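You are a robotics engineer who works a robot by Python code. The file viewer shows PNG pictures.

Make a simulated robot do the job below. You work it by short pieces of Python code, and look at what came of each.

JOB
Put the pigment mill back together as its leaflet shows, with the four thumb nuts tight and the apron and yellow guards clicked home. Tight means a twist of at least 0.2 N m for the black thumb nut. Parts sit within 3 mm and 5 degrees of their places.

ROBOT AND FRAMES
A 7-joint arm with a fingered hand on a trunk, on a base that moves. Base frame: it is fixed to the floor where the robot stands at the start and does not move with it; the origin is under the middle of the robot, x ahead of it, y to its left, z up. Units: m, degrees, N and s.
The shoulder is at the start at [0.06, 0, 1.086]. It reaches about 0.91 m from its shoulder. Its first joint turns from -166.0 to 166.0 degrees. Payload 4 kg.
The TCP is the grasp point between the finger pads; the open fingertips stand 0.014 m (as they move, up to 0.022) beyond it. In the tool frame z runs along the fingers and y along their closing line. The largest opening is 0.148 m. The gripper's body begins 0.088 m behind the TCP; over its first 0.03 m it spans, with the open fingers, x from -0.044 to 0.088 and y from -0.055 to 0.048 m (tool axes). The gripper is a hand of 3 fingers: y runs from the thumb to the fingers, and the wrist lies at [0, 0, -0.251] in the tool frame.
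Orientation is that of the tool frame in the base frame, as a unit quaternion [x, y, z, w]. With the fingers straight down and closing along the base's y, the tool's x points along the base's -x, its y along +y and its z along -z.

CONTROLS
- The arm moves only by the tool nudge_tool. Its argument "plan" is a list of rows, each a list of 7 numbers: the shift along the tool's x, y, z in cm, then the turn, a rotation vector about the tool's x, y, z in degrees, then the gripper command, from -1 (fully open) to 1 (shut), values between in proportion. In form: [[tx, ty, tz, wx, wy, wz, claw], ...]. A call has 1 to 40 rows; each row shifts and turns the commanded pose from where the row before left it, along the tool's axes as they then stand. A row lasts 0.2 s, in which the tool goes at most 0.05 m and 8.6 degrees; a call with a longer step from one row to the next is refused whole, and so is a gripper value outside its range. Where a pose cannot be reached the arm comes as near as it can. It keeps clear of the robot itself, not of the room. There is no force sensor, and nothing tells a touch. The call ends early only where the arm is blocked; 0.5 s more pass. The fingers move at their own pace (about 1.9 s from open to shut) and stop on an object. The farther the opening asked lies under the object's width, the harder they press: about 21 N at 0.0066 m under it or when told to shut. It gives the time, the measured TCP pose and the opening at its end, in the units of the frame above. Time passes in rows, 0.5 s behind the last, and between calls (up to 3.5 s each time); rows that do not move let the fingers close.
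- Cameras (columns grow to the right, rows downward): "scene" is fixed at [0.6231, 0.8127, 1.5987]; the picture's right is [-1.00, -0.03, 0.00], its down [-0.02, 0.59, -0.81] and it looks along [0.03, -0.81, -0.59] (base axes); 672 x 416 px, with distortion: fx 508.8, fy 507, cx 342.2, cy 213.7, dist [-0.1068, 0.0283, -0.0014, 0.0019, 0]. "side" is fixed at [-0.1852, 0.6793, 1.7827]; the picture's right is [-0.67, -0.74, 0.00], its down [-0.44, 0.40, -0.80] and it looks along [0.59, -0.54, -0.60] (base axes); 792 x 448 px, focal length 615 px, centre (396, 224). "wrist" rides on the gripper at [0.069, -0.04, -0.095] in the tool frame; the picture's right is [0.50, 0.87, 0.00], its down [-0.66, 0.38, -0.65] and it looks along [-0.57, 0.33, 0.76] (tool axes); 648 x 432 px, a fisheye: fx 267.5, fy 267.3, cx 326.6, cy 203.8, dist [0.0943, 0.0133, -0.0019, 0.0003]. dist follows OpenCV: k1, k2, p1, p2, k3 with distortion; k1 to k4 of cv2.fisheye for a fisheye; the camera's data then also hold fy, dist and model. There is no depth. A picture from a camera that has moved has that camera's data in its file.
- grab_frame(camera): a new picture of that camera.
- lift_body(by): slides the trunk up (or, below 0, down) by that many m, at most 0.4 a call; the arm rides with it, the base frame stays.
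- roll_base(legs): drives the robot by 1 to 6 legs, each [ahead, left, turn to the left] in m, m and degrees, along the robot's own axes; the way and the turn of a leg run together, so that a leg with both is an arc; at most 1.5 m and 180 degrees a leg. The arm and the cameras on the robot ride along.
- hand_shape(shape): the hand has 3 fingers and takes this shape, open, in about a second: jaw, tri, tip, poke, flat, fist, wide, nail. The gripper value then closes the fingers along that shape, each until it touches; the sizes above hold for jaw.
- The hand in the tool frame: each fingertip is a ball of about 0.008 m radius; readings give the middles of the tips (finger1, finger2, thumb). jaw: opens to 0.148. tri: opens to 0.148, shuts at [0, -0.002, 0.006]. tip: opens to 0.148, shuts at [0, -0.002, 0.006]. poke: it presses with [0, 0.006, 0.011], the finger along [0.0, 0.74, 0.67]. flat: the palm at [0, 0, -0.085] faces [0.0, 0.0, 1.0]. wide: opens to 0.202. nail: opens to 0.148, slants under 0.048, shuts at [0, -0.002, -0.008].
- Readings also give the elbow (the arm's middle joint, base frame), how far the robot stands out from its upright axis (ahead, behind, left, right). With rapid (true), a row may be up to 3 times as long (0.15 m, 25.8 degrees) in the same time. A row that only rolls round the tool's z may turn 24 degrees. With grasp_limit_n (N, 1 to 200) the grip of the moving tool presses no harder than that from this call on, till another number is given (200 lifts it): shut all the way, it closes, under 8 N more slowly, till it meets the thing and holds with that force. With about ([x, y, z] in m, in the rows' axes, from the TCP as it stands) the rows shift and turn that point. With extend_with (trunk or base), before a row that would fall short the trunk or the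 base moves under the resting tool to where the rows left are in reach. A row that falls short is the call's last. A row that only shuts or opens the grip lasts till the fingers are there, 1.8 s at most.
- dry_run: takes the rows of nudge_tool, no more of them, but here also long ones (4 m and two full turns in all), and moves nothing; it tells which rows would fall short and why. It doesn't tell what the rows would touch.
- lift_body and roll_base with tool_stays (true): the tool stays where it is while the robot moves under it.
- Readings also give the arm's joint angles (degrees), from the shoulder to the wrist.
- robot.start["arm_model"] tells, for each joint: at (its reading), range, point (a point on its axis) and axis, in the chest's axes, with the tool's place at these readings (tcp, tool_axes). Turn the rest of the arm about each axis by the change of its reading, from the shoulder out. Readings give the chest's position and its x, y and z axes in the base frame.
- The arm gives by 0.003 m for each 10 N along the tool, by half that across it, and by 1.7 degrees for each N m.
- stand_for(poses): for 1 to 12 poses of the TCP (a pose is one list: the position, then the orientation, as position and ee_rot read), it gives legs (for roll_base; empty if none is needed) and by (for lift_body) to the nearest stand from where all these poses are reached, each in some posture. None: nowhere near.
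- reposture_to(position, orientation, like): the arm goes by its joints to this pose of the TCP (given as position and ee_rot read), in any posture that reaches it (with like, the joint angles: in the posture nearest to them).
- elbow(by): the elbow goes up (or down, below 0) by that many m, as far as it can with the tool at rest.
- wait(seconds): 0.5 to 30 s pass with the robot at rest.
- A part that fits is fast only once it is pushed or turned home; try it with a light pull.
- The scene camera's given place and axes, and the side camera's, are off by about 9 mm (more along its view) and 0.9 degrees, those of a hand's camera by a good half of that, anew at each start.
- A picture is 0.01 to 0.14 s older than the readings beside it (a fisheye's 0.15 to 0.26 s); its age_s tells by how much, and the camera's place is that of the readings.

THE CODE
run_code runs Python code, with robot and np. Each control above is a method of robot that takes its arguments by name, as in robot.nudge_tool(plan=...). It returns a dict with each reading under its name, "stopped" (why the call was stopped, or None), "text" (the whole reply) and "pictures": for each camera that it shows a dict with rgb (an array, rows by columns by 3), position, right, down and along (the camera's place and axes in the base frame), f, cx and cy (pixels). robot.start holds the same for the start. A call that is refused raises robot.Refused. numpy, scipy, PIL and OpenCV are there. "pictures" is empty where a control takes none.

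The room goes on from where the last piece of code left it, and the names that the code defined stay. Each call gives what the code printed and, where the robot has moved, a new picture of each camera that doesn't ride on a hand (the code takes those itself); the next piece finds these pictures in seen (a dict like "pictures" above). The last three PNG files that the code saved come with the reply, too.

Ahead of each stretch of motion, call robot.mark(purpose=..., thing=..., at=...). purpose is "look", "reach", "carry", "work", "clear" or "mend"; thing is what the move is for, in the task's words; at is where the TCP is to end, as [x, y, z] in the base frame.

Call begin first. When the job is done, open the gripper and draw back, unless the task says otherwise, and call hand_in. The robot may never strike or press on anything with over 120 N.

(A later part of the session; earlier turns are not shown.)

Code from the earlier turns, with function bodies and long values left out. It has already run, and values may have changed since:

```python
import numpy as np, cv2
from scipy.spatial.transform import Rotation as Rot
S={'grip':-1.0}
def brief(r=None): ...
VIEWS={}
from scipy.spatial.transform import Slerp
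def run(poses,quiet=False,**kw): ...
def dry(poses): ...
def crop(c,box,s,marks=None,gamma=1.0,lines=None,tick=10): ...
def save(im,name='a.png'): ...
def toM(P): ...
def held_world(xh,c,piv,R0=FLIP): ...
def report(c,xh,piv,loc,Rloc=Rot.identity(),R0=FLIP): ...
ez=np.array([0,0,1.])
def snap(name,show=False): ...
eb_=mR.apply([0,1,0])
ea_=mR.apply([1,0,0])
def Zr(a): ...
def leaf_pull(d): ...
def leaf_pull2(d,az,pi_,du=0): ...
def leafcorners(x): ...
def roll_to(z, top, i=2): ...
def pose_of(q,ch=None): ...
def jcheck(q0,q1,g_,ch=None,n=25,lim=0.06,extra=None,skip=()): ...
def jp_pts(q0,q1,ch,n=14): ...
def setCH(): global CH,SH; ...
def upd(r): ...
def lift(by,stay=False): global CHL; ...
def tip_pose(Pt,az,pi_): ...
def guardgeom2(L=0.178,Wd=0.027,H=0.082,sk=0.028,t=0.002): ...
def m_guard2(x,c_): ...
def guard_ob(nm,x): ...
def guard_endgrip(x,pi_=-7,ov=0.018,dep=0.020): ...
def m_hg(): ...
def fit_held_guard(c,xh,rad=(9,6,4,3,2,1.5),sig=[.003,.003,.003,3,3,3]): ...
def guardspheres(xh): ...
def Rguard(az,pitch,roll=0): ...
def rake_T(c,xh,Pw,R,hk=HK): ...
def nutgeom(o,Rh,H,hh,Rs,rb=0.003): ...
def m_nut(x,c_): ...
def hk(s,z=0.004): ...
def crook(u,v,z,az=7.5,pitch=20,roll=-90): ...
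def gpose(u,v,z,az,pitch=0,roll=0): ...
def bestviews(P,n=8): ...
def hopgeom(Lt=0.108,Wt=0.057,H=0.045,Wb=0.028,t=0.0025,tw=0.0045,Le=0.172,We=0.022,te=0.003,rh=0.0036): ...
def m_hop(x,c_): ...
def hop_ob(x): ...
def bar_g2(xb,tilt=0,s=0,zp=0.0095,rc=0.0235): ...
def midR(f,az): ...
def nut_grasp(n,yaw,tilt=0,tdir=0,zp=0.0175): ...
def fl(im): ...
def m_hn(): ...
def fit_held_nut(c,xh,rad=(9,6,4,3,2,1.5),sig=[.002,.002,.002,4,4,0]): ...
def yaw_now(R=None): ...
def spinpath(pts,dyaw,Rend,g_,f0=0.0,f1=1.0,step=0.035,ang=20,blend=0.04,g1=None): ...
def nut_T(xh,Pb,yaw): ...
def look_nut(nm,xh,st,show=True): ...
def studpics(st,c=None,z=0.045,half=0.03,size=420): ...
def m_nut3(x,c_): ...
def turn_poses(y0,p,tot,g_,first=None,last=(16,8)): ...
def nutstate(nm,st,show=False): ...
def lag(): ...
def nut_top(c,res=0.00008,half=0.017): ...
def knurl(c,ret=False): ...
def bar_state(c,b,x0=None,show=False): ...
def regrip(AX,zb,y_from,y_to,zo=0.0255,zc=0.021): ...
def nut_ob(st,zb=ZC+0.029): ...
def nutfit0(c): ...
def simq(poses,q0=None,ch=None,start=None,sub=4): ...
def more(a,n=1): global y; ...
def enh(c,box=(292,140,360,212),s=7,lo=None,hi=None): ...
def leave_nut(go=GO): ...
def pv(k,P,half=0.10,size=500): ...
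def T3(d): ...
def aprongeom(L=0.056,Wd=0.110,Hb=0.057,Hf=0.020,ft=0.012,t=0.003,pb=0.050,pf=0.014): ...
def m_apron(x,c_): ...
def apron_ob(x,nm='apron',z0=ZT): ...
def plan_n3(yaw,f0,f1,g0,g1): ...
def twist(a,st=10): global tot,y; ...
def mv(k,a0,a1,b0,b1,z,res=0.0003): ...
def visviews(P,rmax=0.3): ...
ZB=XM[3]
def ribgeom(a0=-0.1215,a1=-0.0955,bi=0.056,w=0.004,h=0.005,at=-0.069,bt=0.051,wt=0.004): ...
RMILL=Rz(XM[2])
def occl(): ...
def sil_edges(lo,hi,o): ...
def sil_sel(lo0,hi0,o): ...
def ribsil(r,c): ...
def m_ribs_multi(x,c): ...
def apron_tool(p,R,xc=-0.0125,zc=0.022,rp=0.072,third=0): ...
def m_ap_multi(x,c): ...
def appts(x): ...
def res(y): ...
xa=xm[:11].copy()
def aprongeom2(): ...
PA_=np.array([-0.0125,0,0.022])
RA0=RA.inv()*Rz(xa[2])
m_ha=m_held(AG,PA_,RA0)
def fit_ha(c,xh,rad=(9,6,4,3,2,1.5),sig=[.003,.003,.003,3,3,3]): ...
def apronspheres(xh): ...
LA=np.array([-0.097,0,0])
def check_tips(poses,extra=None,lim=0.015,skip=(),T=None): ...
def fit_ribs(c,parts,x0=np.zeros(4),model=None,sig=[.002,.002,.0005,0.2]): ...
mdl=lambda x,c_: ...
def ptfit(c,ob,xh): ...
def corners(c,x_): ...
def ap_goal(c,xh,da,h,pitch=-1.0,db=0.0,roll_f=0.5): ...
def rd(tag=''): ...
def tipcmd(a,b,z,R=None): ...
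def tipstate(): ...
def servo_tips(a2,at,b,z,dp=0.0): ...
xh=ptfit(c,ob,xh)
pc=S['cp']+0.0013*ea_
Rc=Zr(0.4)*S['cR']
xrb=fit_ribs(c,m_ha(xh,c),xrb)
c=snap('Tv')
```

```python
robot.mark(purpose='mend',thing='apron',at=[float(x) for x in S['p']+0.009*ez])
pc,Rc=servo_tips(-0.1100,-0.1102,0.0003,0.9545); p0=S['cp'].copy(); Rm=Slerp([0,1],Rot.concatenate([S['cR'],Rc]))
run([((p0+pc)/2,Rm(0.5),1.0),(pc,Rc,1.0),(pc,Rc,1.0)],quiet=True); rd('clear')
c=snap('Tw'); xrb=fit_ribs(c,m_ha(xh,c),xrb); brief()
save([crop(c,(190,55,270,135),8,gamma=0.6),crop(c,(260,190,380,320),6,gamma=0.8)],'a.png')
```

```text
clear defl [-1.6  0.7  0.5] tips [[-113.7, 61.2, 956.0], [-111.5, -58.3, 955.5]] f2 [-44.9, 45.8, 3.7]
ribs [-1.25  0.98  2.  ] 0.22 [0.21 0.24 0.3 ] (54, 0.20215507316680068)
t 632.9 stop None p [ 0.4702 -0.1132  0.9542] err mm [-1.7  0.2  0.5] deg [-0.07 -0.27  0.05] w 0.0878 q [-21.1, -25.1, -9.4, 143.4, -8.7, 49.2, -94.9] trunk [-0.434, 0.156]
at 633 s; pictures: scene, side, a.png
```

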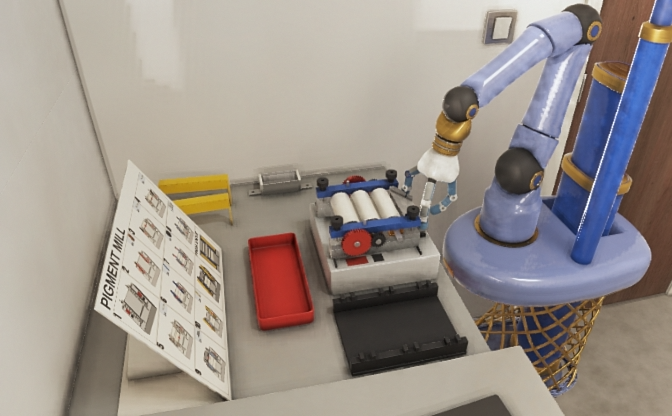

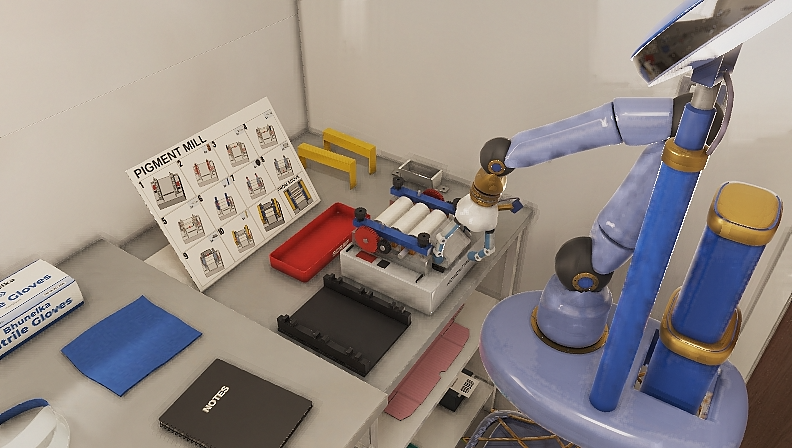

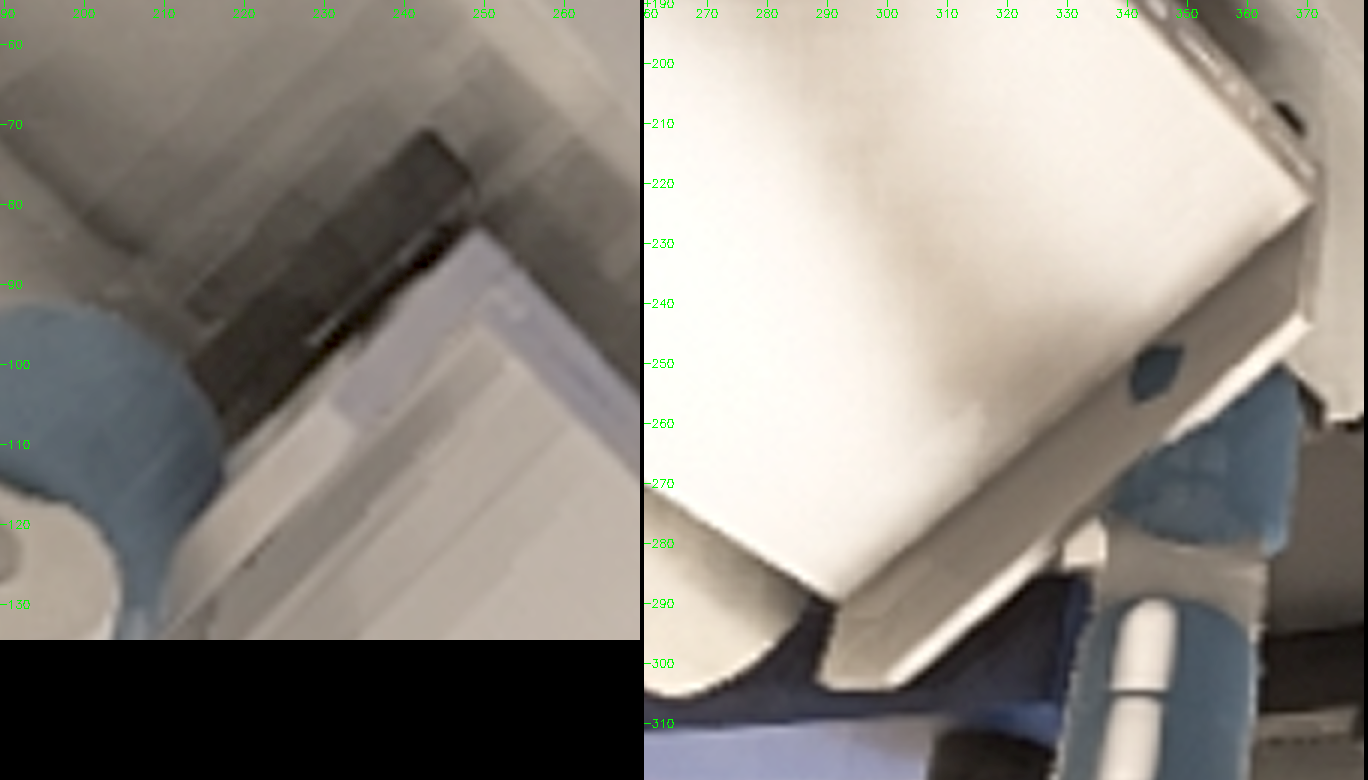

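```python
ob={'nbf':(248.7,82.3),'ntf_o':(230.5,104.7),'ntf_i':(233.7,108.7),'npf':(248.7,94),'fpf':(370.3,222.7),'ftf_o':(370.3,244),'fk_o':(302,304.3),'ftb_o':(288.5,303.5),'fpb':(292,289.5)}
xh=ptfit(c,ob,xh); print(xh); d=report(c,xh,PA_,LA,R0=RA0); corners(c,xh)
p,R=held_world(xh,c,PA_,RA0); print('tips on part',np.round(R.inv().apply(c['P']+c['Rt'].apply(np.array(S['r']['fingertips']))-p)*1000,1).tolist())
pc,Rc=servo_tips(-0.1105,-0.1105,0.0002,0.9535,dp=-0.8)
run([(pc,Rc,1.0)],quiet=True); rd('aligned'); T,m=tipstate()
ok=(-0.1118<m[1,0]<-0.1087) and (-0.1118<m[2,0]<-0.1089) and (-0.0012<(m[1,1]+m[2,1])/2<0.0011); print(ok)
robot.mark(purpose='work',thing='apron',at=[float(x) for x in pc-0.016*ez])
if ok:
    run([(pc-h*ez,Rc,1.0) for h in(0.002,0.004,0.006)],quiet=True); rd(-6)
c=snap('Tx'); xrb=fit_ribs(c,m_ha(xh,c),xrb); brief()
save([crop(c,(190,55,270,135),8,gamma=0.6),crop(c,(260,190,380,320),6,gamma=0.8)],'a.png')
```

```text
[ 2.  -0.6 -0.7 -0.1  0.6  0.4 -1.7  0.1 -0.2  0.8 -0.2 -0.8 -0.7 -0.8  1.8  0.6 -0.8  0.4]
[-0.0208 -0.0096  0.0032 -5.9642 13.3521 -7.2547]
part vs seat mm [-4.28  0.34 10.83] deg [-0.38  1.86  0.23]
{'nbf': [-129.0, -53.7, 12.1], 'nbb': [-73.1, -53.5, 10.3], 'fbf': [-129.4, 54.2, 11.4], 'fbb': [-73.6, 54.4, 9.6], 'npb': [-71.6, -50.6, 58.1], 'fpb': [-72.0, 52.1, 57.5]}
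tips on part [[-56.3, 3.6, 12.5], [-11.4, 60.4, 22.4], [-10.0, -59.1, 21.0]]
aligned defl [-0.7  0.7 -0.4] tips [[-108.4, 58.4, 952.7], [-109.9, -59.6, 952.1]] f2 [-45.1, 44.1, 4.3]
False
ribs [-0.61  0.2   1.7 ] 0.13 [0.27 0.26 0.34] (53, 0.1614949743614006)
t 633.6 stop None p [ 0.4733 -0.1131  0.9507] err mm [-0.9  0.5 -0.4] deg [ 0.12 -0.22 -0.19] w 0.0878 q [-20.6, -25.1, -9.0, 144.2, -9.1, 47.7, -93.5] trunk [-0.434, 0.156]
at 634 s; pictures: scene, side, a.png
```

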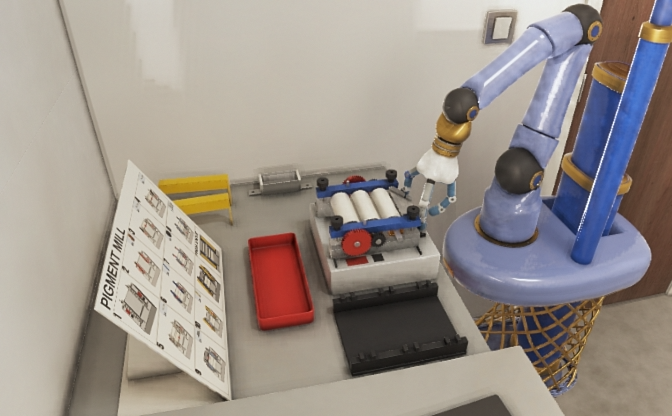

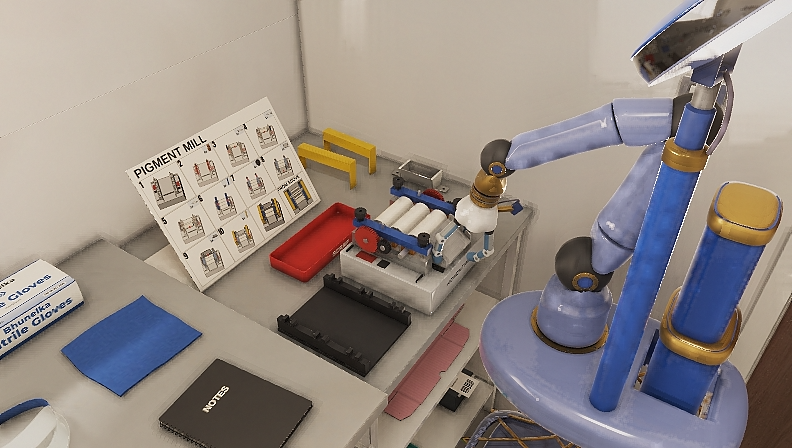

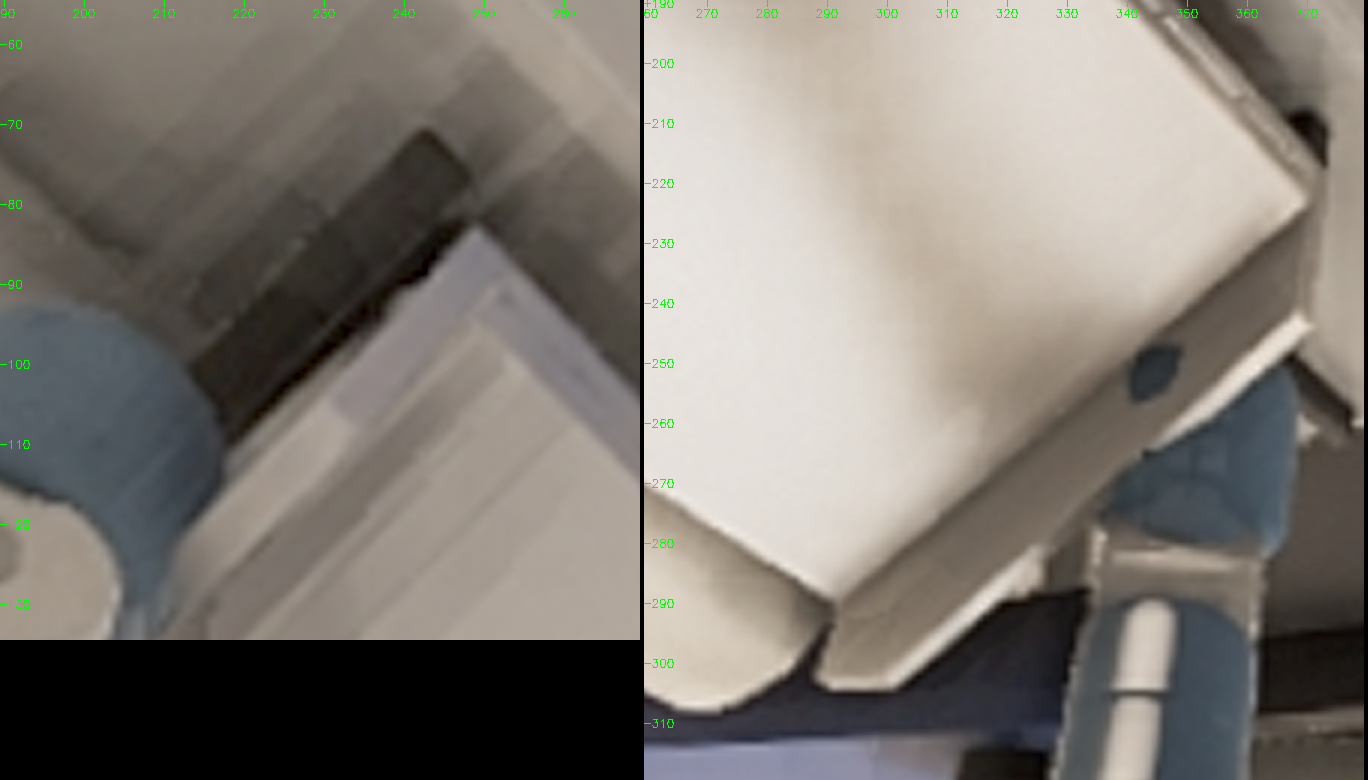

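```python
obs_={'nbf':(246,83.3),'ntf_o':(228,104.3),'ntf_i':(231.5,108),'npf':(246.2,94.2),'fpf':(361.7,224.5),'ftf_o':(362.3,246),'fk_o':(293.5,305.7),'ftb_o':(280,305),'fpb':(283,291.5)}
xs_=ptfit(VIEWS['Ts'],obs_,xh); corners(VIEWS['Ts'],xs_)
ob={'nbf':(248.7,82.3),'ntf_o':(230.5,104.7),'ntf_i':(233.7,108.7),'npf':(248.7,94),'fpf':(370,222.7),'ftf_o':(370.3,244),'fk_o':(301.7,304.3),'ftb_o':(288,303.5),'fpb':(291.3,289.7)}
xh=ptfit(c,ob,xh); corners(c,xh); report(c,xh,PA_,LA,R0=RA0)
```

```text
[ 1.9 -0.8 -0.4 -0.3  0.4  0.5 -1.9  0.3 -0.   1.2 -0.5 -1.1 -0.6 -0.7  1.6  0.8 -0.5  0.1]
{'nbf': [-127.6, -54.1, 3.3], 'nbb': [-71.7, -54.6, 3.4], 'fbf': [-126.8, 53.7, 3.3], 'fbb': [-70.9, 53.3, 3.4], 'npb': [-71.8, -52.0, 51.3], 'fpb': [-71.0, 50.8, 51.3]}
[ 1.9 -0.7 -0.7 -0.1  0.6  0.4 -1.7  0.1 -0.2  0.9 -0.5 -0.8 -0.7 -0.7  1.9  0.6 -0.5  0.3]
{'nbf': [-127.6, -53.6, 9.6], 'nbb': [-71.7, -54.8, 8.7], 'fbf': [-125.4, 54.2, 9.0], 'fbb': [-69.5, 53.1, 8.0], 'npb': [-70.8, -51.9, 56.6], 'fpb': [-68.8, 50.8, 56.0]}
part vs seat mm [-1.55 -0.28  8.84] deg [-0.35  0.94 -1.16]
at 634 s; pictures: none, as the robot has not moved
```

```python
T,m=tipstate(); dR=Zr(0.8); pc=T[2]+dR.apply(S['cp']-T[2])-0.0003*ea_; Rc=dR*S['cR']
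run([(pc-h*ez,Rc,1.0) for h in(0,0.001,0.003,0.005)],quiet=True); rd(-5)
c=snap('Ty'); xrb=fit_ribs(c,m_ha(xh,c),xrb); corners(c,xh)
save([crop(c,(190,55,270,135),8,gamma=0.6),crop(c,(260,190,380,320),6,gamma=0.8)],'a.png')
```

```text
-5 defl [-2.5  0.3  1.8] tips [[-112.0, 59.9, 949.9], [-111.7, -59.9, 949.7]] f2 [-46.2, 45.6, 4.1]
ribs [-1.49  0.42  1.67] 0.13 [0.42 0.39 0.49] (28, 0.0826497128125046)
{'nbf': [-128.2, -55.0, 6.8], 'nbb': [-72.3, -55.2, 6.0], 'fbf': [-127.9, 52.9, 5.5], 'fbb': [-72.0, 52.7, 4.6], 'npb': [-71.6, -52.0, 53.8], 'fpb': [-71.3, 50.7, 52.6]}
at 635 s; pictures: scene, side, a.png
```

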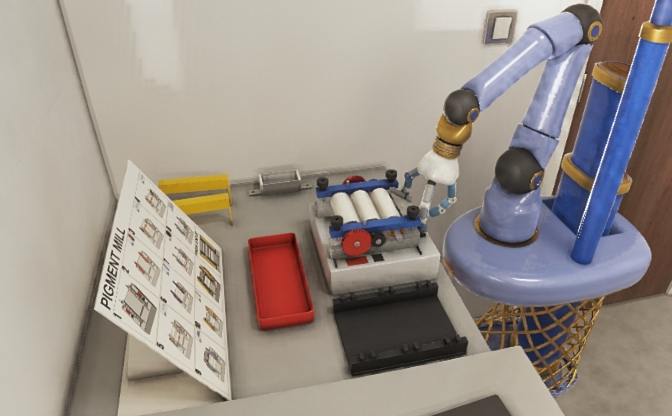

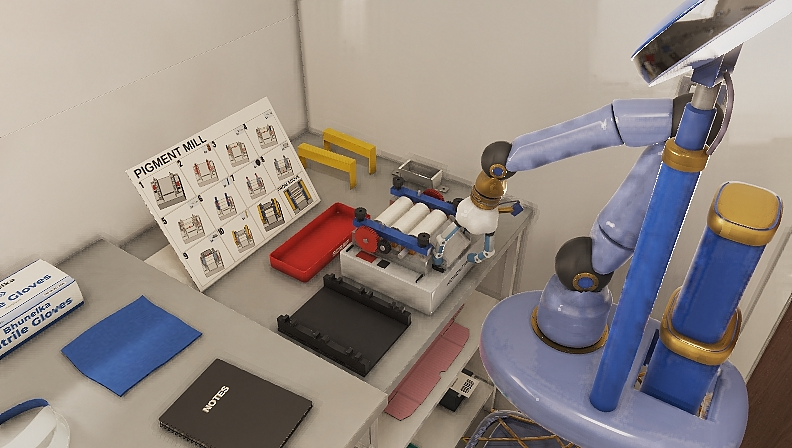

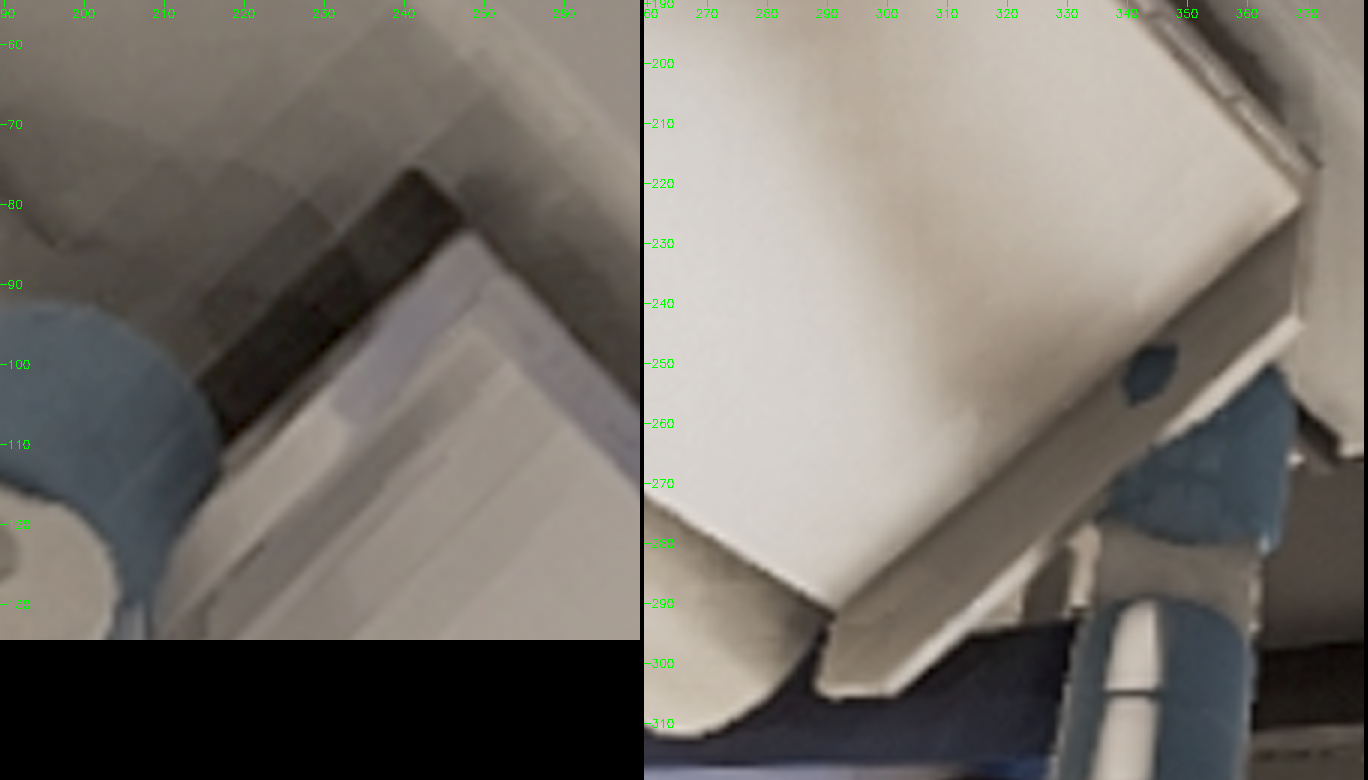

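```python
pc=S['cp']+0.0011*eb_+0.0006*ea_; Rc=S['cR']
run([(pc+0.001*ez,Rc,1.0),(pc,Rc,1.0),(pc-0.0015*ez,Rc,1.0)],quiet=True); rd()
c=snap('Tz'); xrb=fit_ribs(c,m_ha(xh,c),xrb); corners(c,xh)
save([crop(c,(190,55,270,135),8,gamma=0.6),crop(c,(260,190,380,320),6,gamma=0.8)],'a.png')
```

```text
defl [ 0.1  0.7 -0.3] tips [[-107.0, 60.7, 946.0], [-107.7, -59.8, 944.9]] f2 [-47.4, 44.4, 5.1]
ribs [-1.22  0.79  1.72] 0.14 [0.42 0.4  0.49] (38, 0.17409379919324053)
{'nbf': [-126.6, -53.8, 3.1], 'nbb': [-70.7, -54.1, 2.1], 'fbf': [-126.2, 54.0, 2.3], 'fbb': [-70.3, 53.8, 1.4], 'npb': [-69.8, -51.2, 50.0], 'fpb': [-69.4, 51.6, 49.3]}
at 636 s; pictures: scene, side, a.png
```

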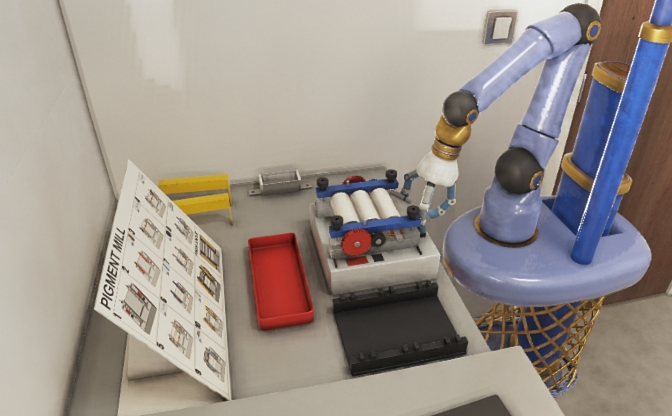

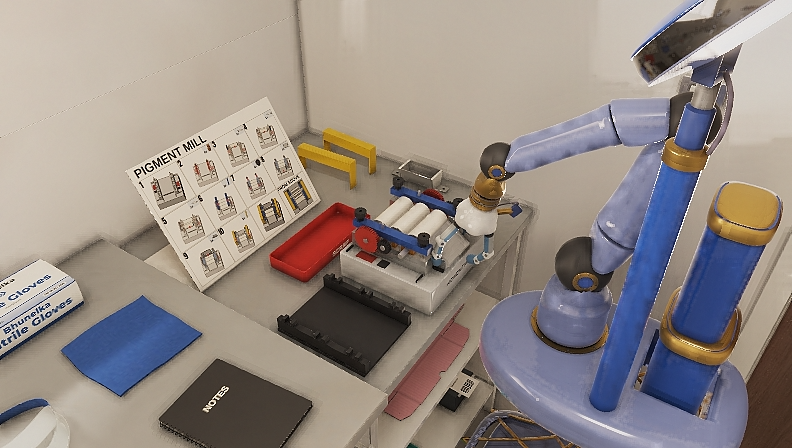

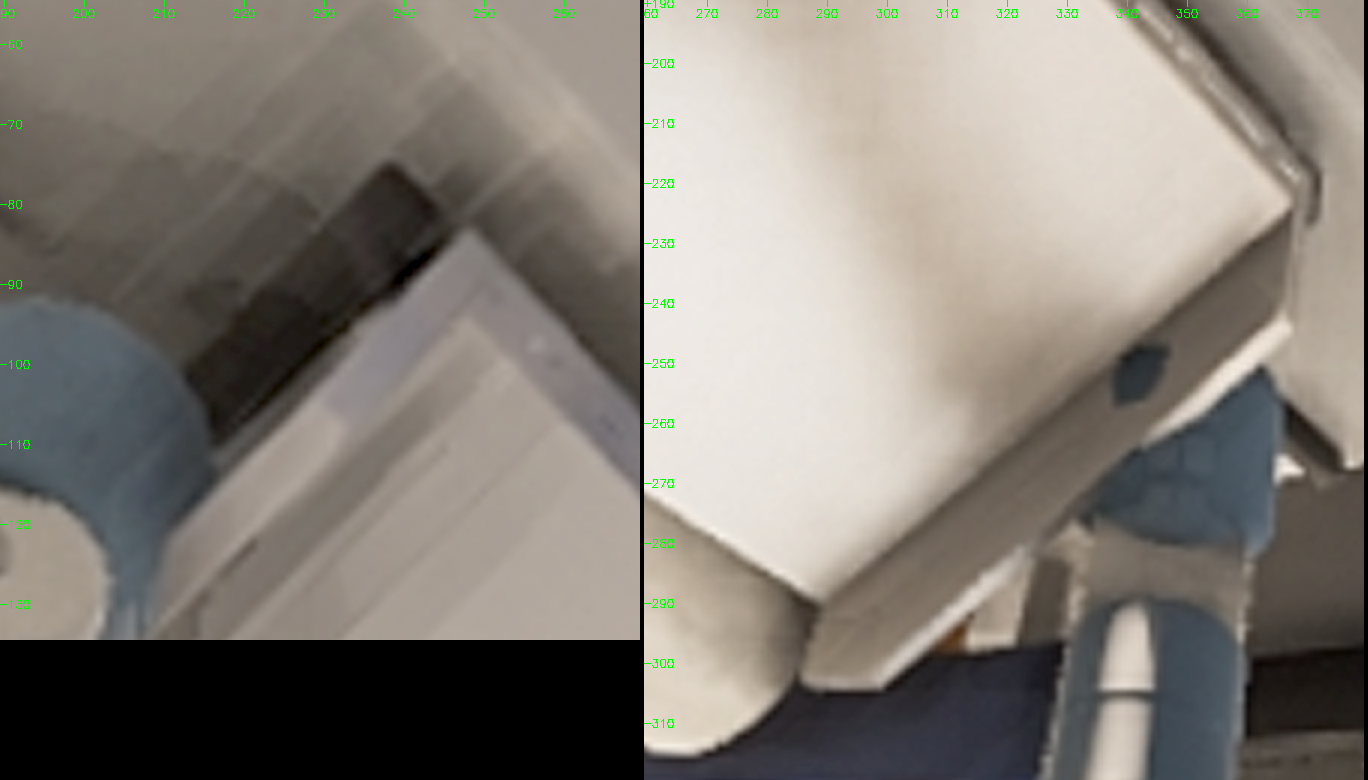

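```python
pc=S['cp'].copy(); Rc=S['cR']
for h in(0.002,0.004,0.007):
    run([(pc-h*ez,Rc,1.0)],quiet=True); rd(-h)
run([(pc-0.0115*ez,Rc,1.0)]*2,quiet=True); rd('press'); brief()
c=snap('Ua'); xrb=fit_ribs(c,m_ha(xh,c),xrb)
save([crop(c,(190,55,270,135),8,gamma=0.6),crop(c,(260,190,380,320),6,gamma=0.8)],'a.png')
```

```text
-0.002 defl [-0.3  1.9  0.4] tips [[-107.4, 61.9, 944.7], [-108.1, -58.6, 943.6]] f2 [-47.4, 44.4, 5.1]
-0.004 defl [-0.6  0.8  1.6] tips [[-107.8, 60.9, 943.8], [-108.2, -59.6, 942.8]] f2 [-47.4, 44.4, 5.1]
-0.007 defl [-1.7  0.7  2.8] tips [[-109.0, 60.8, 942.0], [-109.4, -59.7, 941.2]] f2 [-47.4, 44.4, 5.1]
press defl [-0.9  0.8  6.1] tips [[-108.2, 60.9, 941.0], [-108.6, -59.6, 940.4]] f2 [-47.4, 44.4, 5.1]
t 637.8 stop None p [ 0.4724 -0.1125  0.9392] err mm [-1.1  0.5  6.1] deg [ 0.15 -1.06  0.11] w 0.088 q [-20.8, -24.4, -9.2, 146.2, -9.6, 44.3, -93.9] trunk [-0.434, 0.156]
ribs [-0.24  0.72  1.84] 0.19 [0.44 0.39 0.49] (43, 0.1738951518110281)
at 638 s; pictures: scene, side, a.png
```

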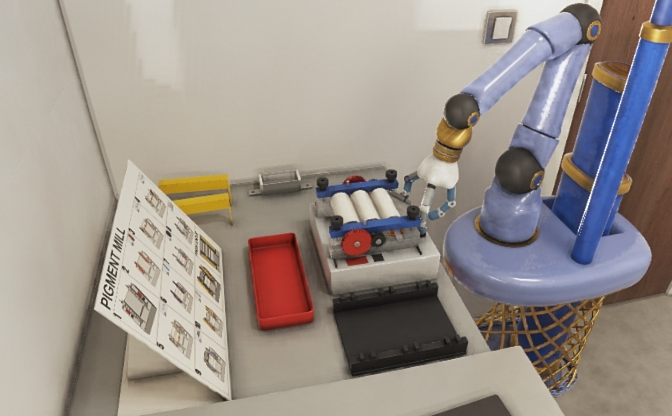

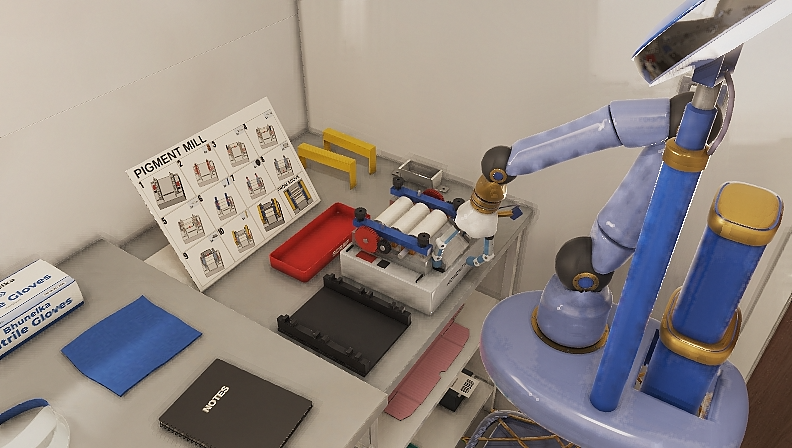

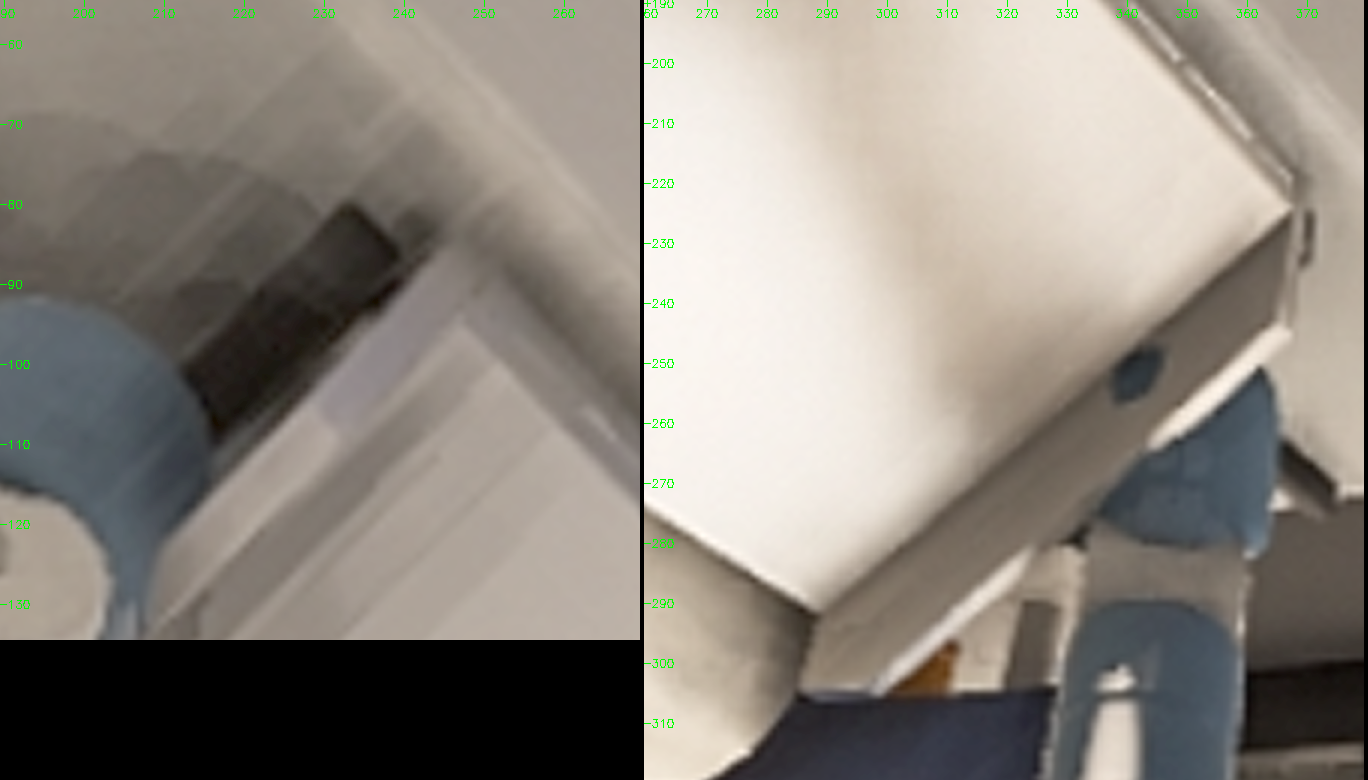

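```python
p0=S['cp'].copy()
run([(p0+h*ez,Rc,1.0) for h in(0.004,0.007)],quiet=True); rd('neutral')
run([(p0+0.0083*ez,Rc,1.0)],quiet=True); rd('pull'); 
c=snap('Ub'); brief()
save([crop(c,(190,55,270,135),8,gamma=0.6),crop(c,(260,190,380,320),6,gamma=0.8)],'a.png')
```

```text
neutral defl [-0.6  0.7  0.5] tips [[-107.9, 60.8, 942.3], [-108.2, -59.7, 941.3]] f2 [-47.4, 44.4, 5.1]
pull defl [-0.7  0.7 -0.4] tips [[-108.1, 60.9, 942.4], [-108.1, -59.6, 941.7]] f2 [-47.4, 44.4, 5.1]
t 638.8 stop None p [ 0.4726 -0.1125  0.941 ] err mm [-0.9  0.5 -0.4] deg [-0.06 -0.15  0.3 ] w 0.088 q [-21.0, -24.2, -9.5, 145.5, -9.3, 45.6, -94.3] trunk [-0.434, 0.156]
at 639 s; pictures: scene, side, a.png
```

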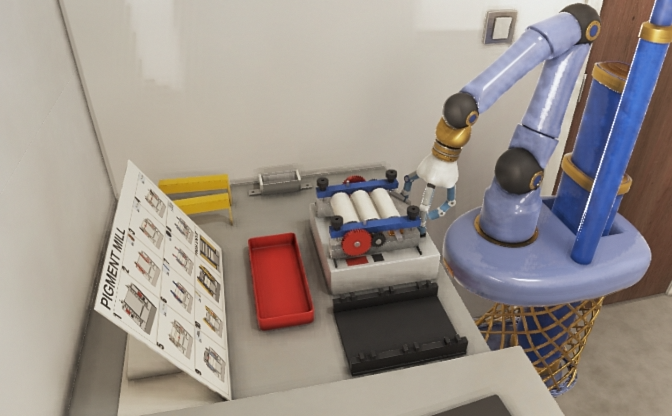

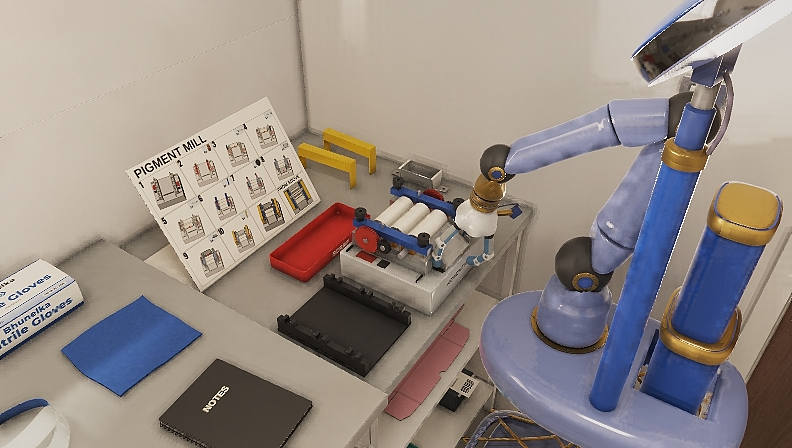

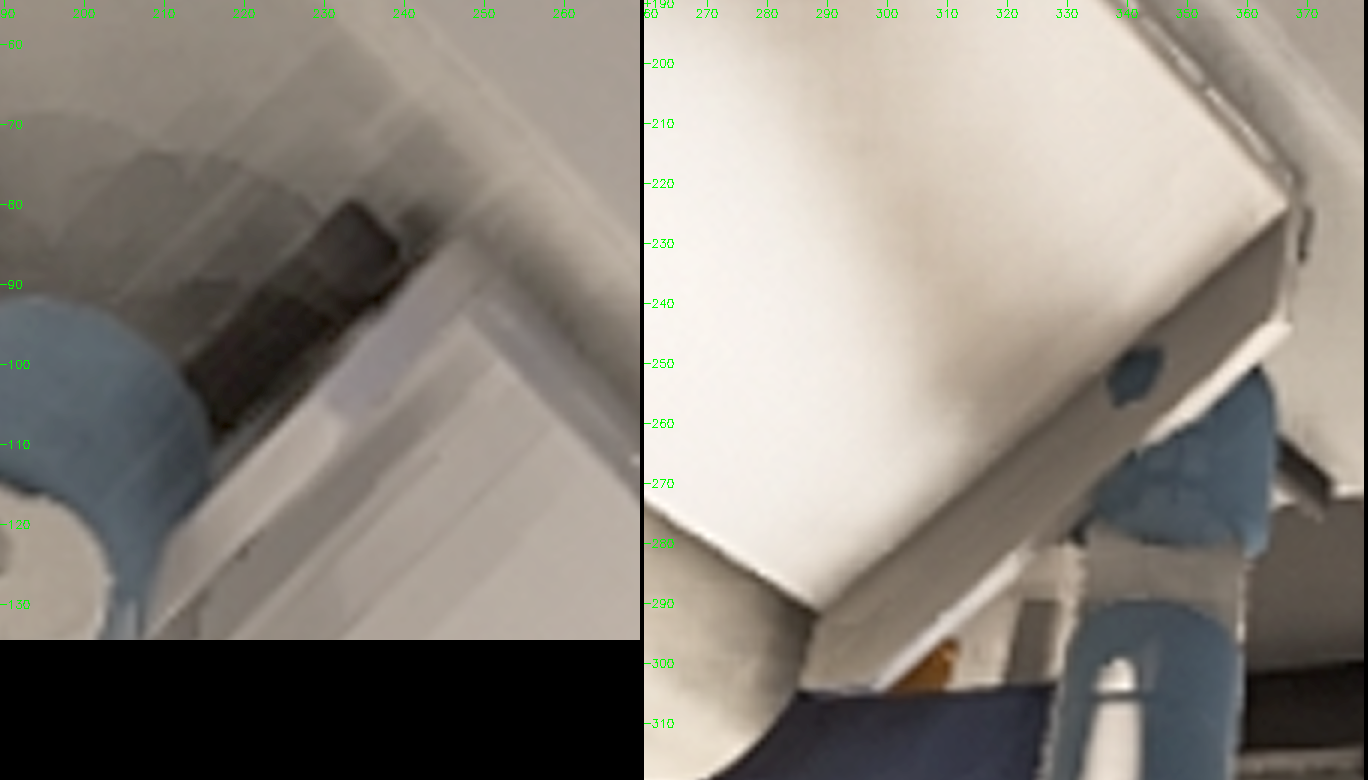

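```python
run([(p0+0.0096*ez,Rc,1.0)],quiet=True); rd('pull'); 
c=snap('Uc'); brief()
save([crop(c,(190,55,270,135),8,gamma=0.6),crop(c,(260,190,380,320),6,gamma=0.8)],'a.png')
```

```text
pull defl [-1.1  1.3 -0.4] tips [[-107.6, 60.8, 944.7], [-108.6, -59.1, 942.9]] f2 [-48.1, 43.5, 4.5]
t 639.4 stop None p [ 0.4721 -0.1121  0.9423] err mm [-1.4  0.9 -0.4] deg [ 0.06 -0.11  0.21] w 0.0881 q [-21.0, -24.4, -9.5, 145.2, -9.2, 46.1, -94.4] trunk [-0.434, 0.156]
at 639 s; pictures: scene, side, a.png
```

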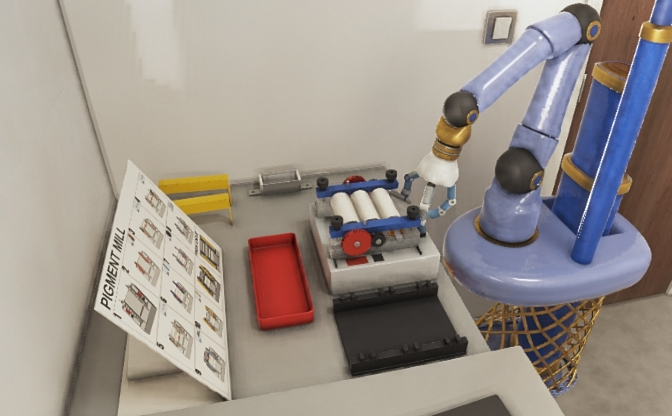

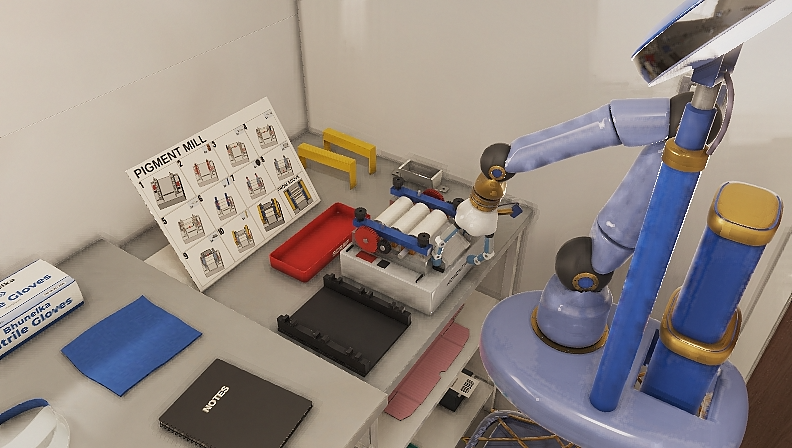

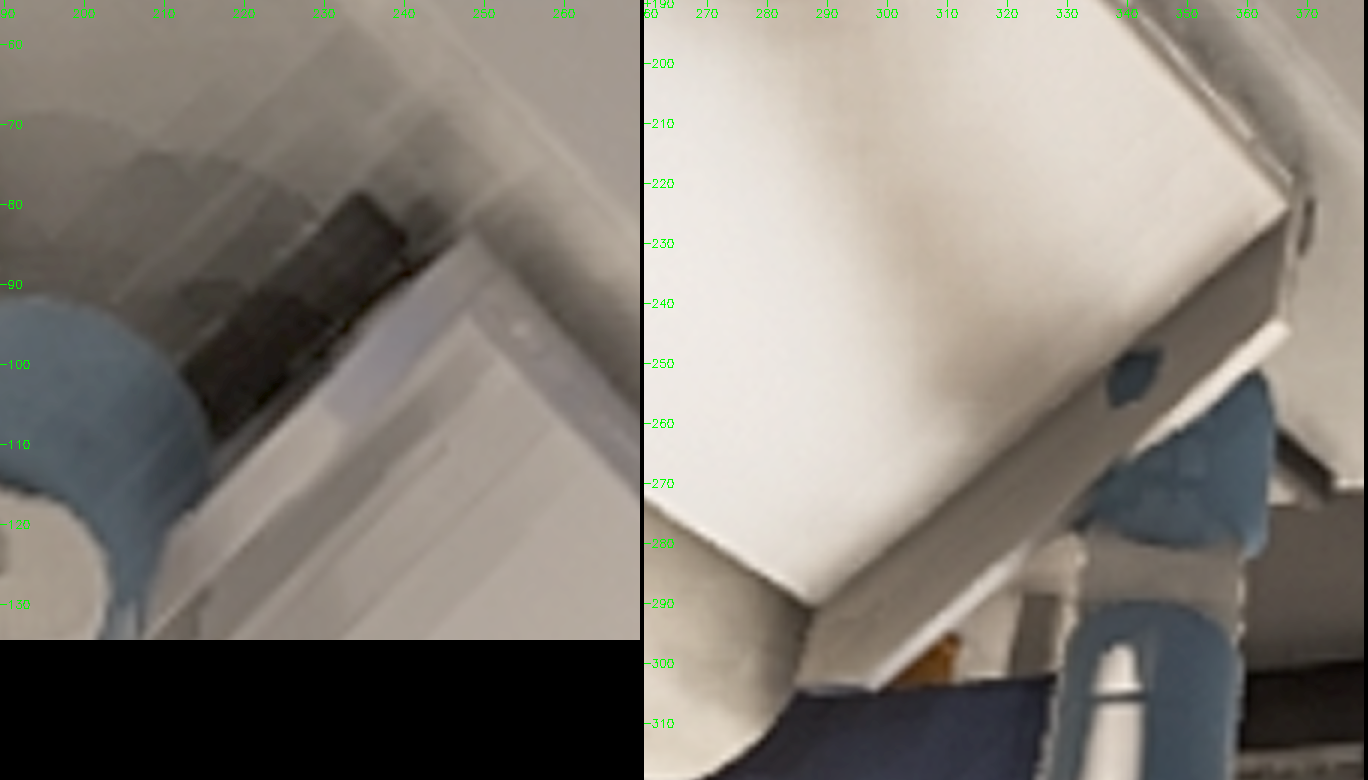

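```python
base_ob={'nbf':(246,83.3),'ntf_o':(228,104.3),'ntf_i':(231.5,108),'npf':(246.2,94.2),'fpf':(361.7,224.5),'ftf_o':(362.3,246),'fk_o':(293.5,305.7),'ftb_o':(280,305),'fpb':(283,291.5)}
OBS={'Ts':base_ob,
'Tt':{'nbf':(245.3,84.3),'ntf_o':(228.3,104.7),'ntf_i':(231.7,108.5),'npf':(246,94.5),'fpf':(363.3,224.3),'ftf_o':(364,245.5),'fk_o':(296,306.3),'ftb_o':(282.5,305.7),'fpb':(285.3,292.7)},
'Tu':{'nbf':(246,83.7),'ntf_o':(229,104.3),'ntf_i':(232.3,108.3),'npf':(246.7,94),'fpf':(364.3,223.7),'ftf_o':(364.7,245),'fk_o':(296.5,305.7),'ftb_o':(283.3,305.3),'fpb':(286,291.7)},
'Tv':{'nbf':(248,83),'ntf_o':(230.7,104.3),'ntf_i':(233.7,108.3),'npf':(248.3,94),'fpf':(367.3,223.7),'ftf_o':(367.7,244.7),'fk_o':(299,305.3),'ftb_o':(285.7,304.7),'fpb':(288.3,290.5)},
'Ua':{'nbf':(245.3,84.3),'ntf_o':(228.7,104.7),'ntf_i':(232,108.3),'npf':(246.3,94.7),'fpf':(367.3,224),'ftf_o':(367.3,245.3),'fk_o':(299,305.7),'ftb_o':(285.5,305.3),'fpb':(288.3,291.7)},
'Ub':{'nbf':(246.3,84),'ntf_o':(229.5,104),'ntf_i':(232.7,107.7),'npf':(247,94),'fpf':(367,223.5),'ftf_o':(367.3,244.7),'fk_o':(298.7,305.3),'ftb_o':(285.5,305),'fpb':(288.3,291.3)},
'Uc':{'nbf':(247.7,83),'ntf_o':(230.3,104),'ntf_i':(233.5,108),'npf':(248.3,93.5),'fpf':(367,223.3),'ftf_o':(367.3,244.5),'fk_o':(298.3,305),'ftb_o':(284.7,304.3),'fpb':(287.3,290.3)},
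'Tn':{'nbf':(246.5,82.7),'ntf_o':(229.3,103),'ntf_i':(232.3,106.8),'npf':(247,92.5),'fpf':(371.3,221),'ftf_o':(372,242.3),'fk_o':(304.5,305.5),'ftb_o':(291.5,305.3),'fpb':(293.8,291.7)},
'Tj':{'nbf':(245.5,85),'ntf_o':(227.5,104.5),'ntf_i':(231,108.7),'npf':(246,95),'fpf':(355.5,228),'ftf_o':(355.5,248.5),'fk_o':(287,306),'ftb_o':(273.5,306),'fpb':(276.3,293)},
'Tp':{'nbf':(241.5,85.3),'ntf_o':(225.7,103.5),'ntf_i':(229.3,107),'npf':(243,94.5),'fpf':(364,221.5),'ftf_o':(367,242),'fk_o':(304,312),'ftb_o':(290,313.5),'fpb':(291,299.3)}}
import io,contextlib
for k,o in OBS.items():
    cc=VIEWS[k]
    with contextlib.redirect_stdout(io.StringIO()): x_=ptfit(cc,o,xh)
    p,R=held_world(x_,cc,PA_,RA0); d=appts(xa)
    print(k,'TCPz',round(cc['P'][2]*1000,1),'origin',np.round((toM(p[None])[0]-[0,0,ZB])*1000,1),'ypr',np.round((RMILL.inv()*R).as_euler('ZYX',degrees=True),1),'z corners',[round(float((p+R.apply(d[q]))[2]-ZB)*1000,1) for q in('nbf','nbb','fbf','fbb')])
save([crop(VIEWS[k],(215,55,295,135),6,gamma=0.6) for k in('Tn','Tt','Ua','Uc')],'a.png')
```

```text
Ts TCPz 945.2 origin [-99.5  -0.1   4.9] ypr [-0.3 -0.1 -0. ] z corners [4.9, 5.0, 4.8, 4.9]
Tt TCPz 939.6 origin [-97.4  -0.   -0.4] ypr [ 1.  -1.1  0.3] z corners [-1.2, -0.2, -0.6, 0.4]
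Tu TCPz 941.5 origin [-98.1   0.3   0.8] ypr [ 0.6 -0.1  0.1] z corners [0.7, 0.8, 0.9, 1.0]
Tv TCPz 944.4 origin [-100.1    0.6    3.5] ypr [ 1.2  1.  -0. ] z corners [4.0, 3.1, 4.0, 3.0]
Ua TCPz 939.1 origin [-96.6   0.4  -0.8] ypr [ 0.4 -1.1  0.7] z corners [-1.9, -0.9, -0.7, 0.4]
Ub TCPz 940.9 origin [-96.9   1.1  -0.1] ypr [ 0.4 -0.4  0.9] z corners [-1.1, -0.7, 0.5, 0.9]
Uc TCPz 942.8 origin [-98.8   0.4   2.5] ypr [-0.8  0.1 -0. ] z corners [2.6, 2.5, 2.5, 2.5]
Tn TCPz 942.0 origin [-103.     0.8    0.6] ypr [2.7 0.5 0.6] z corners [0.3, -0.1, 1.3, 0.9]
Tj TCPz 940.8 origin [-96.5   0.4  -0.9] ypr [0.1 0.9 1.1] z corners [-1.4, -2.4, 0.6, -0.3]
Tp TCPz 941.3 origin [-93.4  -0.5   4.9] ypr [-0.9 -8.5 -0.3] z corners [1.0, 9.3, 0.5, 8.8]
at 639 s; pictures: a.png
```

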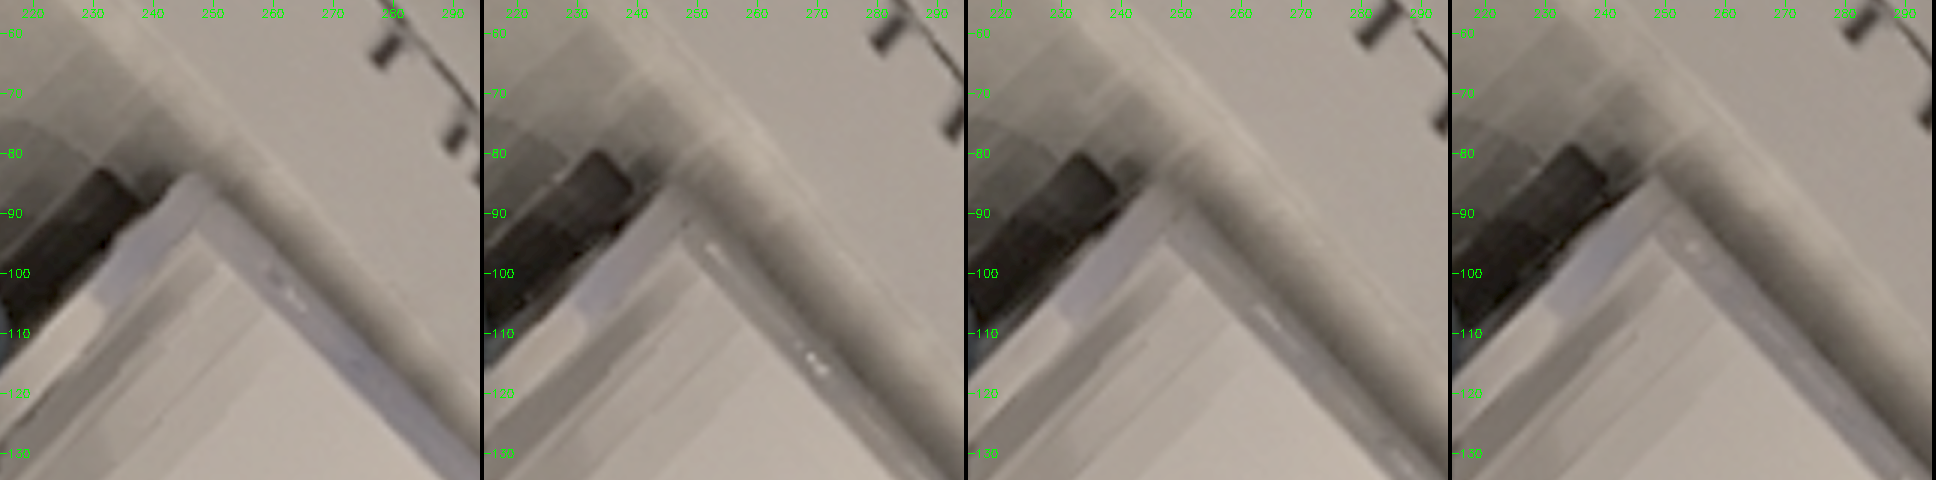

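```python
pn=p0+0.0075*ez-0.0005*ea_   # neutral command at the seat
dry([(pn-0.014*ez,Rc,1.0)])
Q,E,e=simq([(pn-0.014*ez,Rc,1.0)],sub=2); print(Q[-1],e)
```

```text
dry: every row is in reach
fingertips at the last pose, as now bent (base frame): [[0.451, -0.115, 0.921], [0.484, -0.048, 0.93], [0.513, -0.165, 0.928]]
[-20.6921 -22.4147  -9.9991 146.9999  -9.2744  42.4356 -94.5705] 0.0006585188007356602
at 639 s; pictures: scene, side
```

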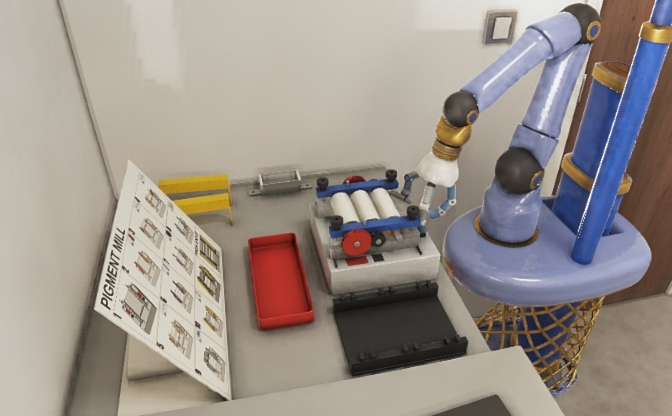

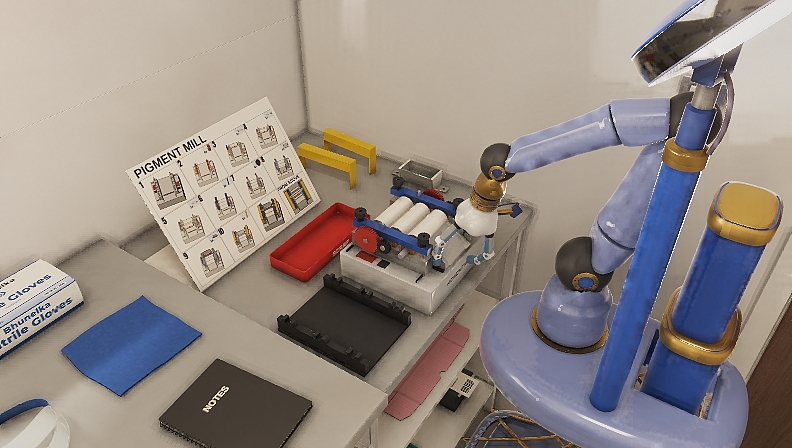

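```python
T,m=tipstate(); pw=(T[1]+T[2])/2
def pitched(p,R,dp): 
    dR=RMILL*Rot.from_euler('y',dp,degrees=True)*RMILL.inv(); return pw+dR.apply(p-pw),dR*R
robot.mark(purpose='work',thing='apron',at=[float(x) for x in pn-0.002*ez])
run([(*pitched(pn-h*ez,Rc,h*80),1.0) for h in(0.001,0.005,0.010)],quiet=True); rd('10')
run([(*pitched(pn-h*ez,Rc,h*80),1.0) for h in(0.0145,0.0145)],quiet=True); rd('14.5'); brief()
c=snap('Ud')
save([crop(c,(190,55,270,135),8,gamma=0.6),crop(c,(260,190,380,320),6,gamma=0.8)],'a.png')
```

```text
10 defl [0.7 1.2 8.6] tips [[-106.6, 60.8, 941.9], [-108.2, -57.4, 941.0]] f2 [-48.1, 43.5, 4.5]
14.5 defl [-0.9  1.8 10.6] tips [[-109.5, 61.7, 938.9], [-110.6, -57.1, 938.7]] f2 [-46.6, 44.8, 4.8]
t 641.1 stop None p [ 0.4713 -0.1118  0.9372] err mm [-1.3  1.5 10.6] deg [ 0.27 -1.87 -0.3 ] w 0.0869 q [-20.8, -24.0, -9.2, 146.2, -9.7, 44.1, -93.4] trunk [-0.434, 0.156]
at 641 s; pictures: scene, side, a.png
```

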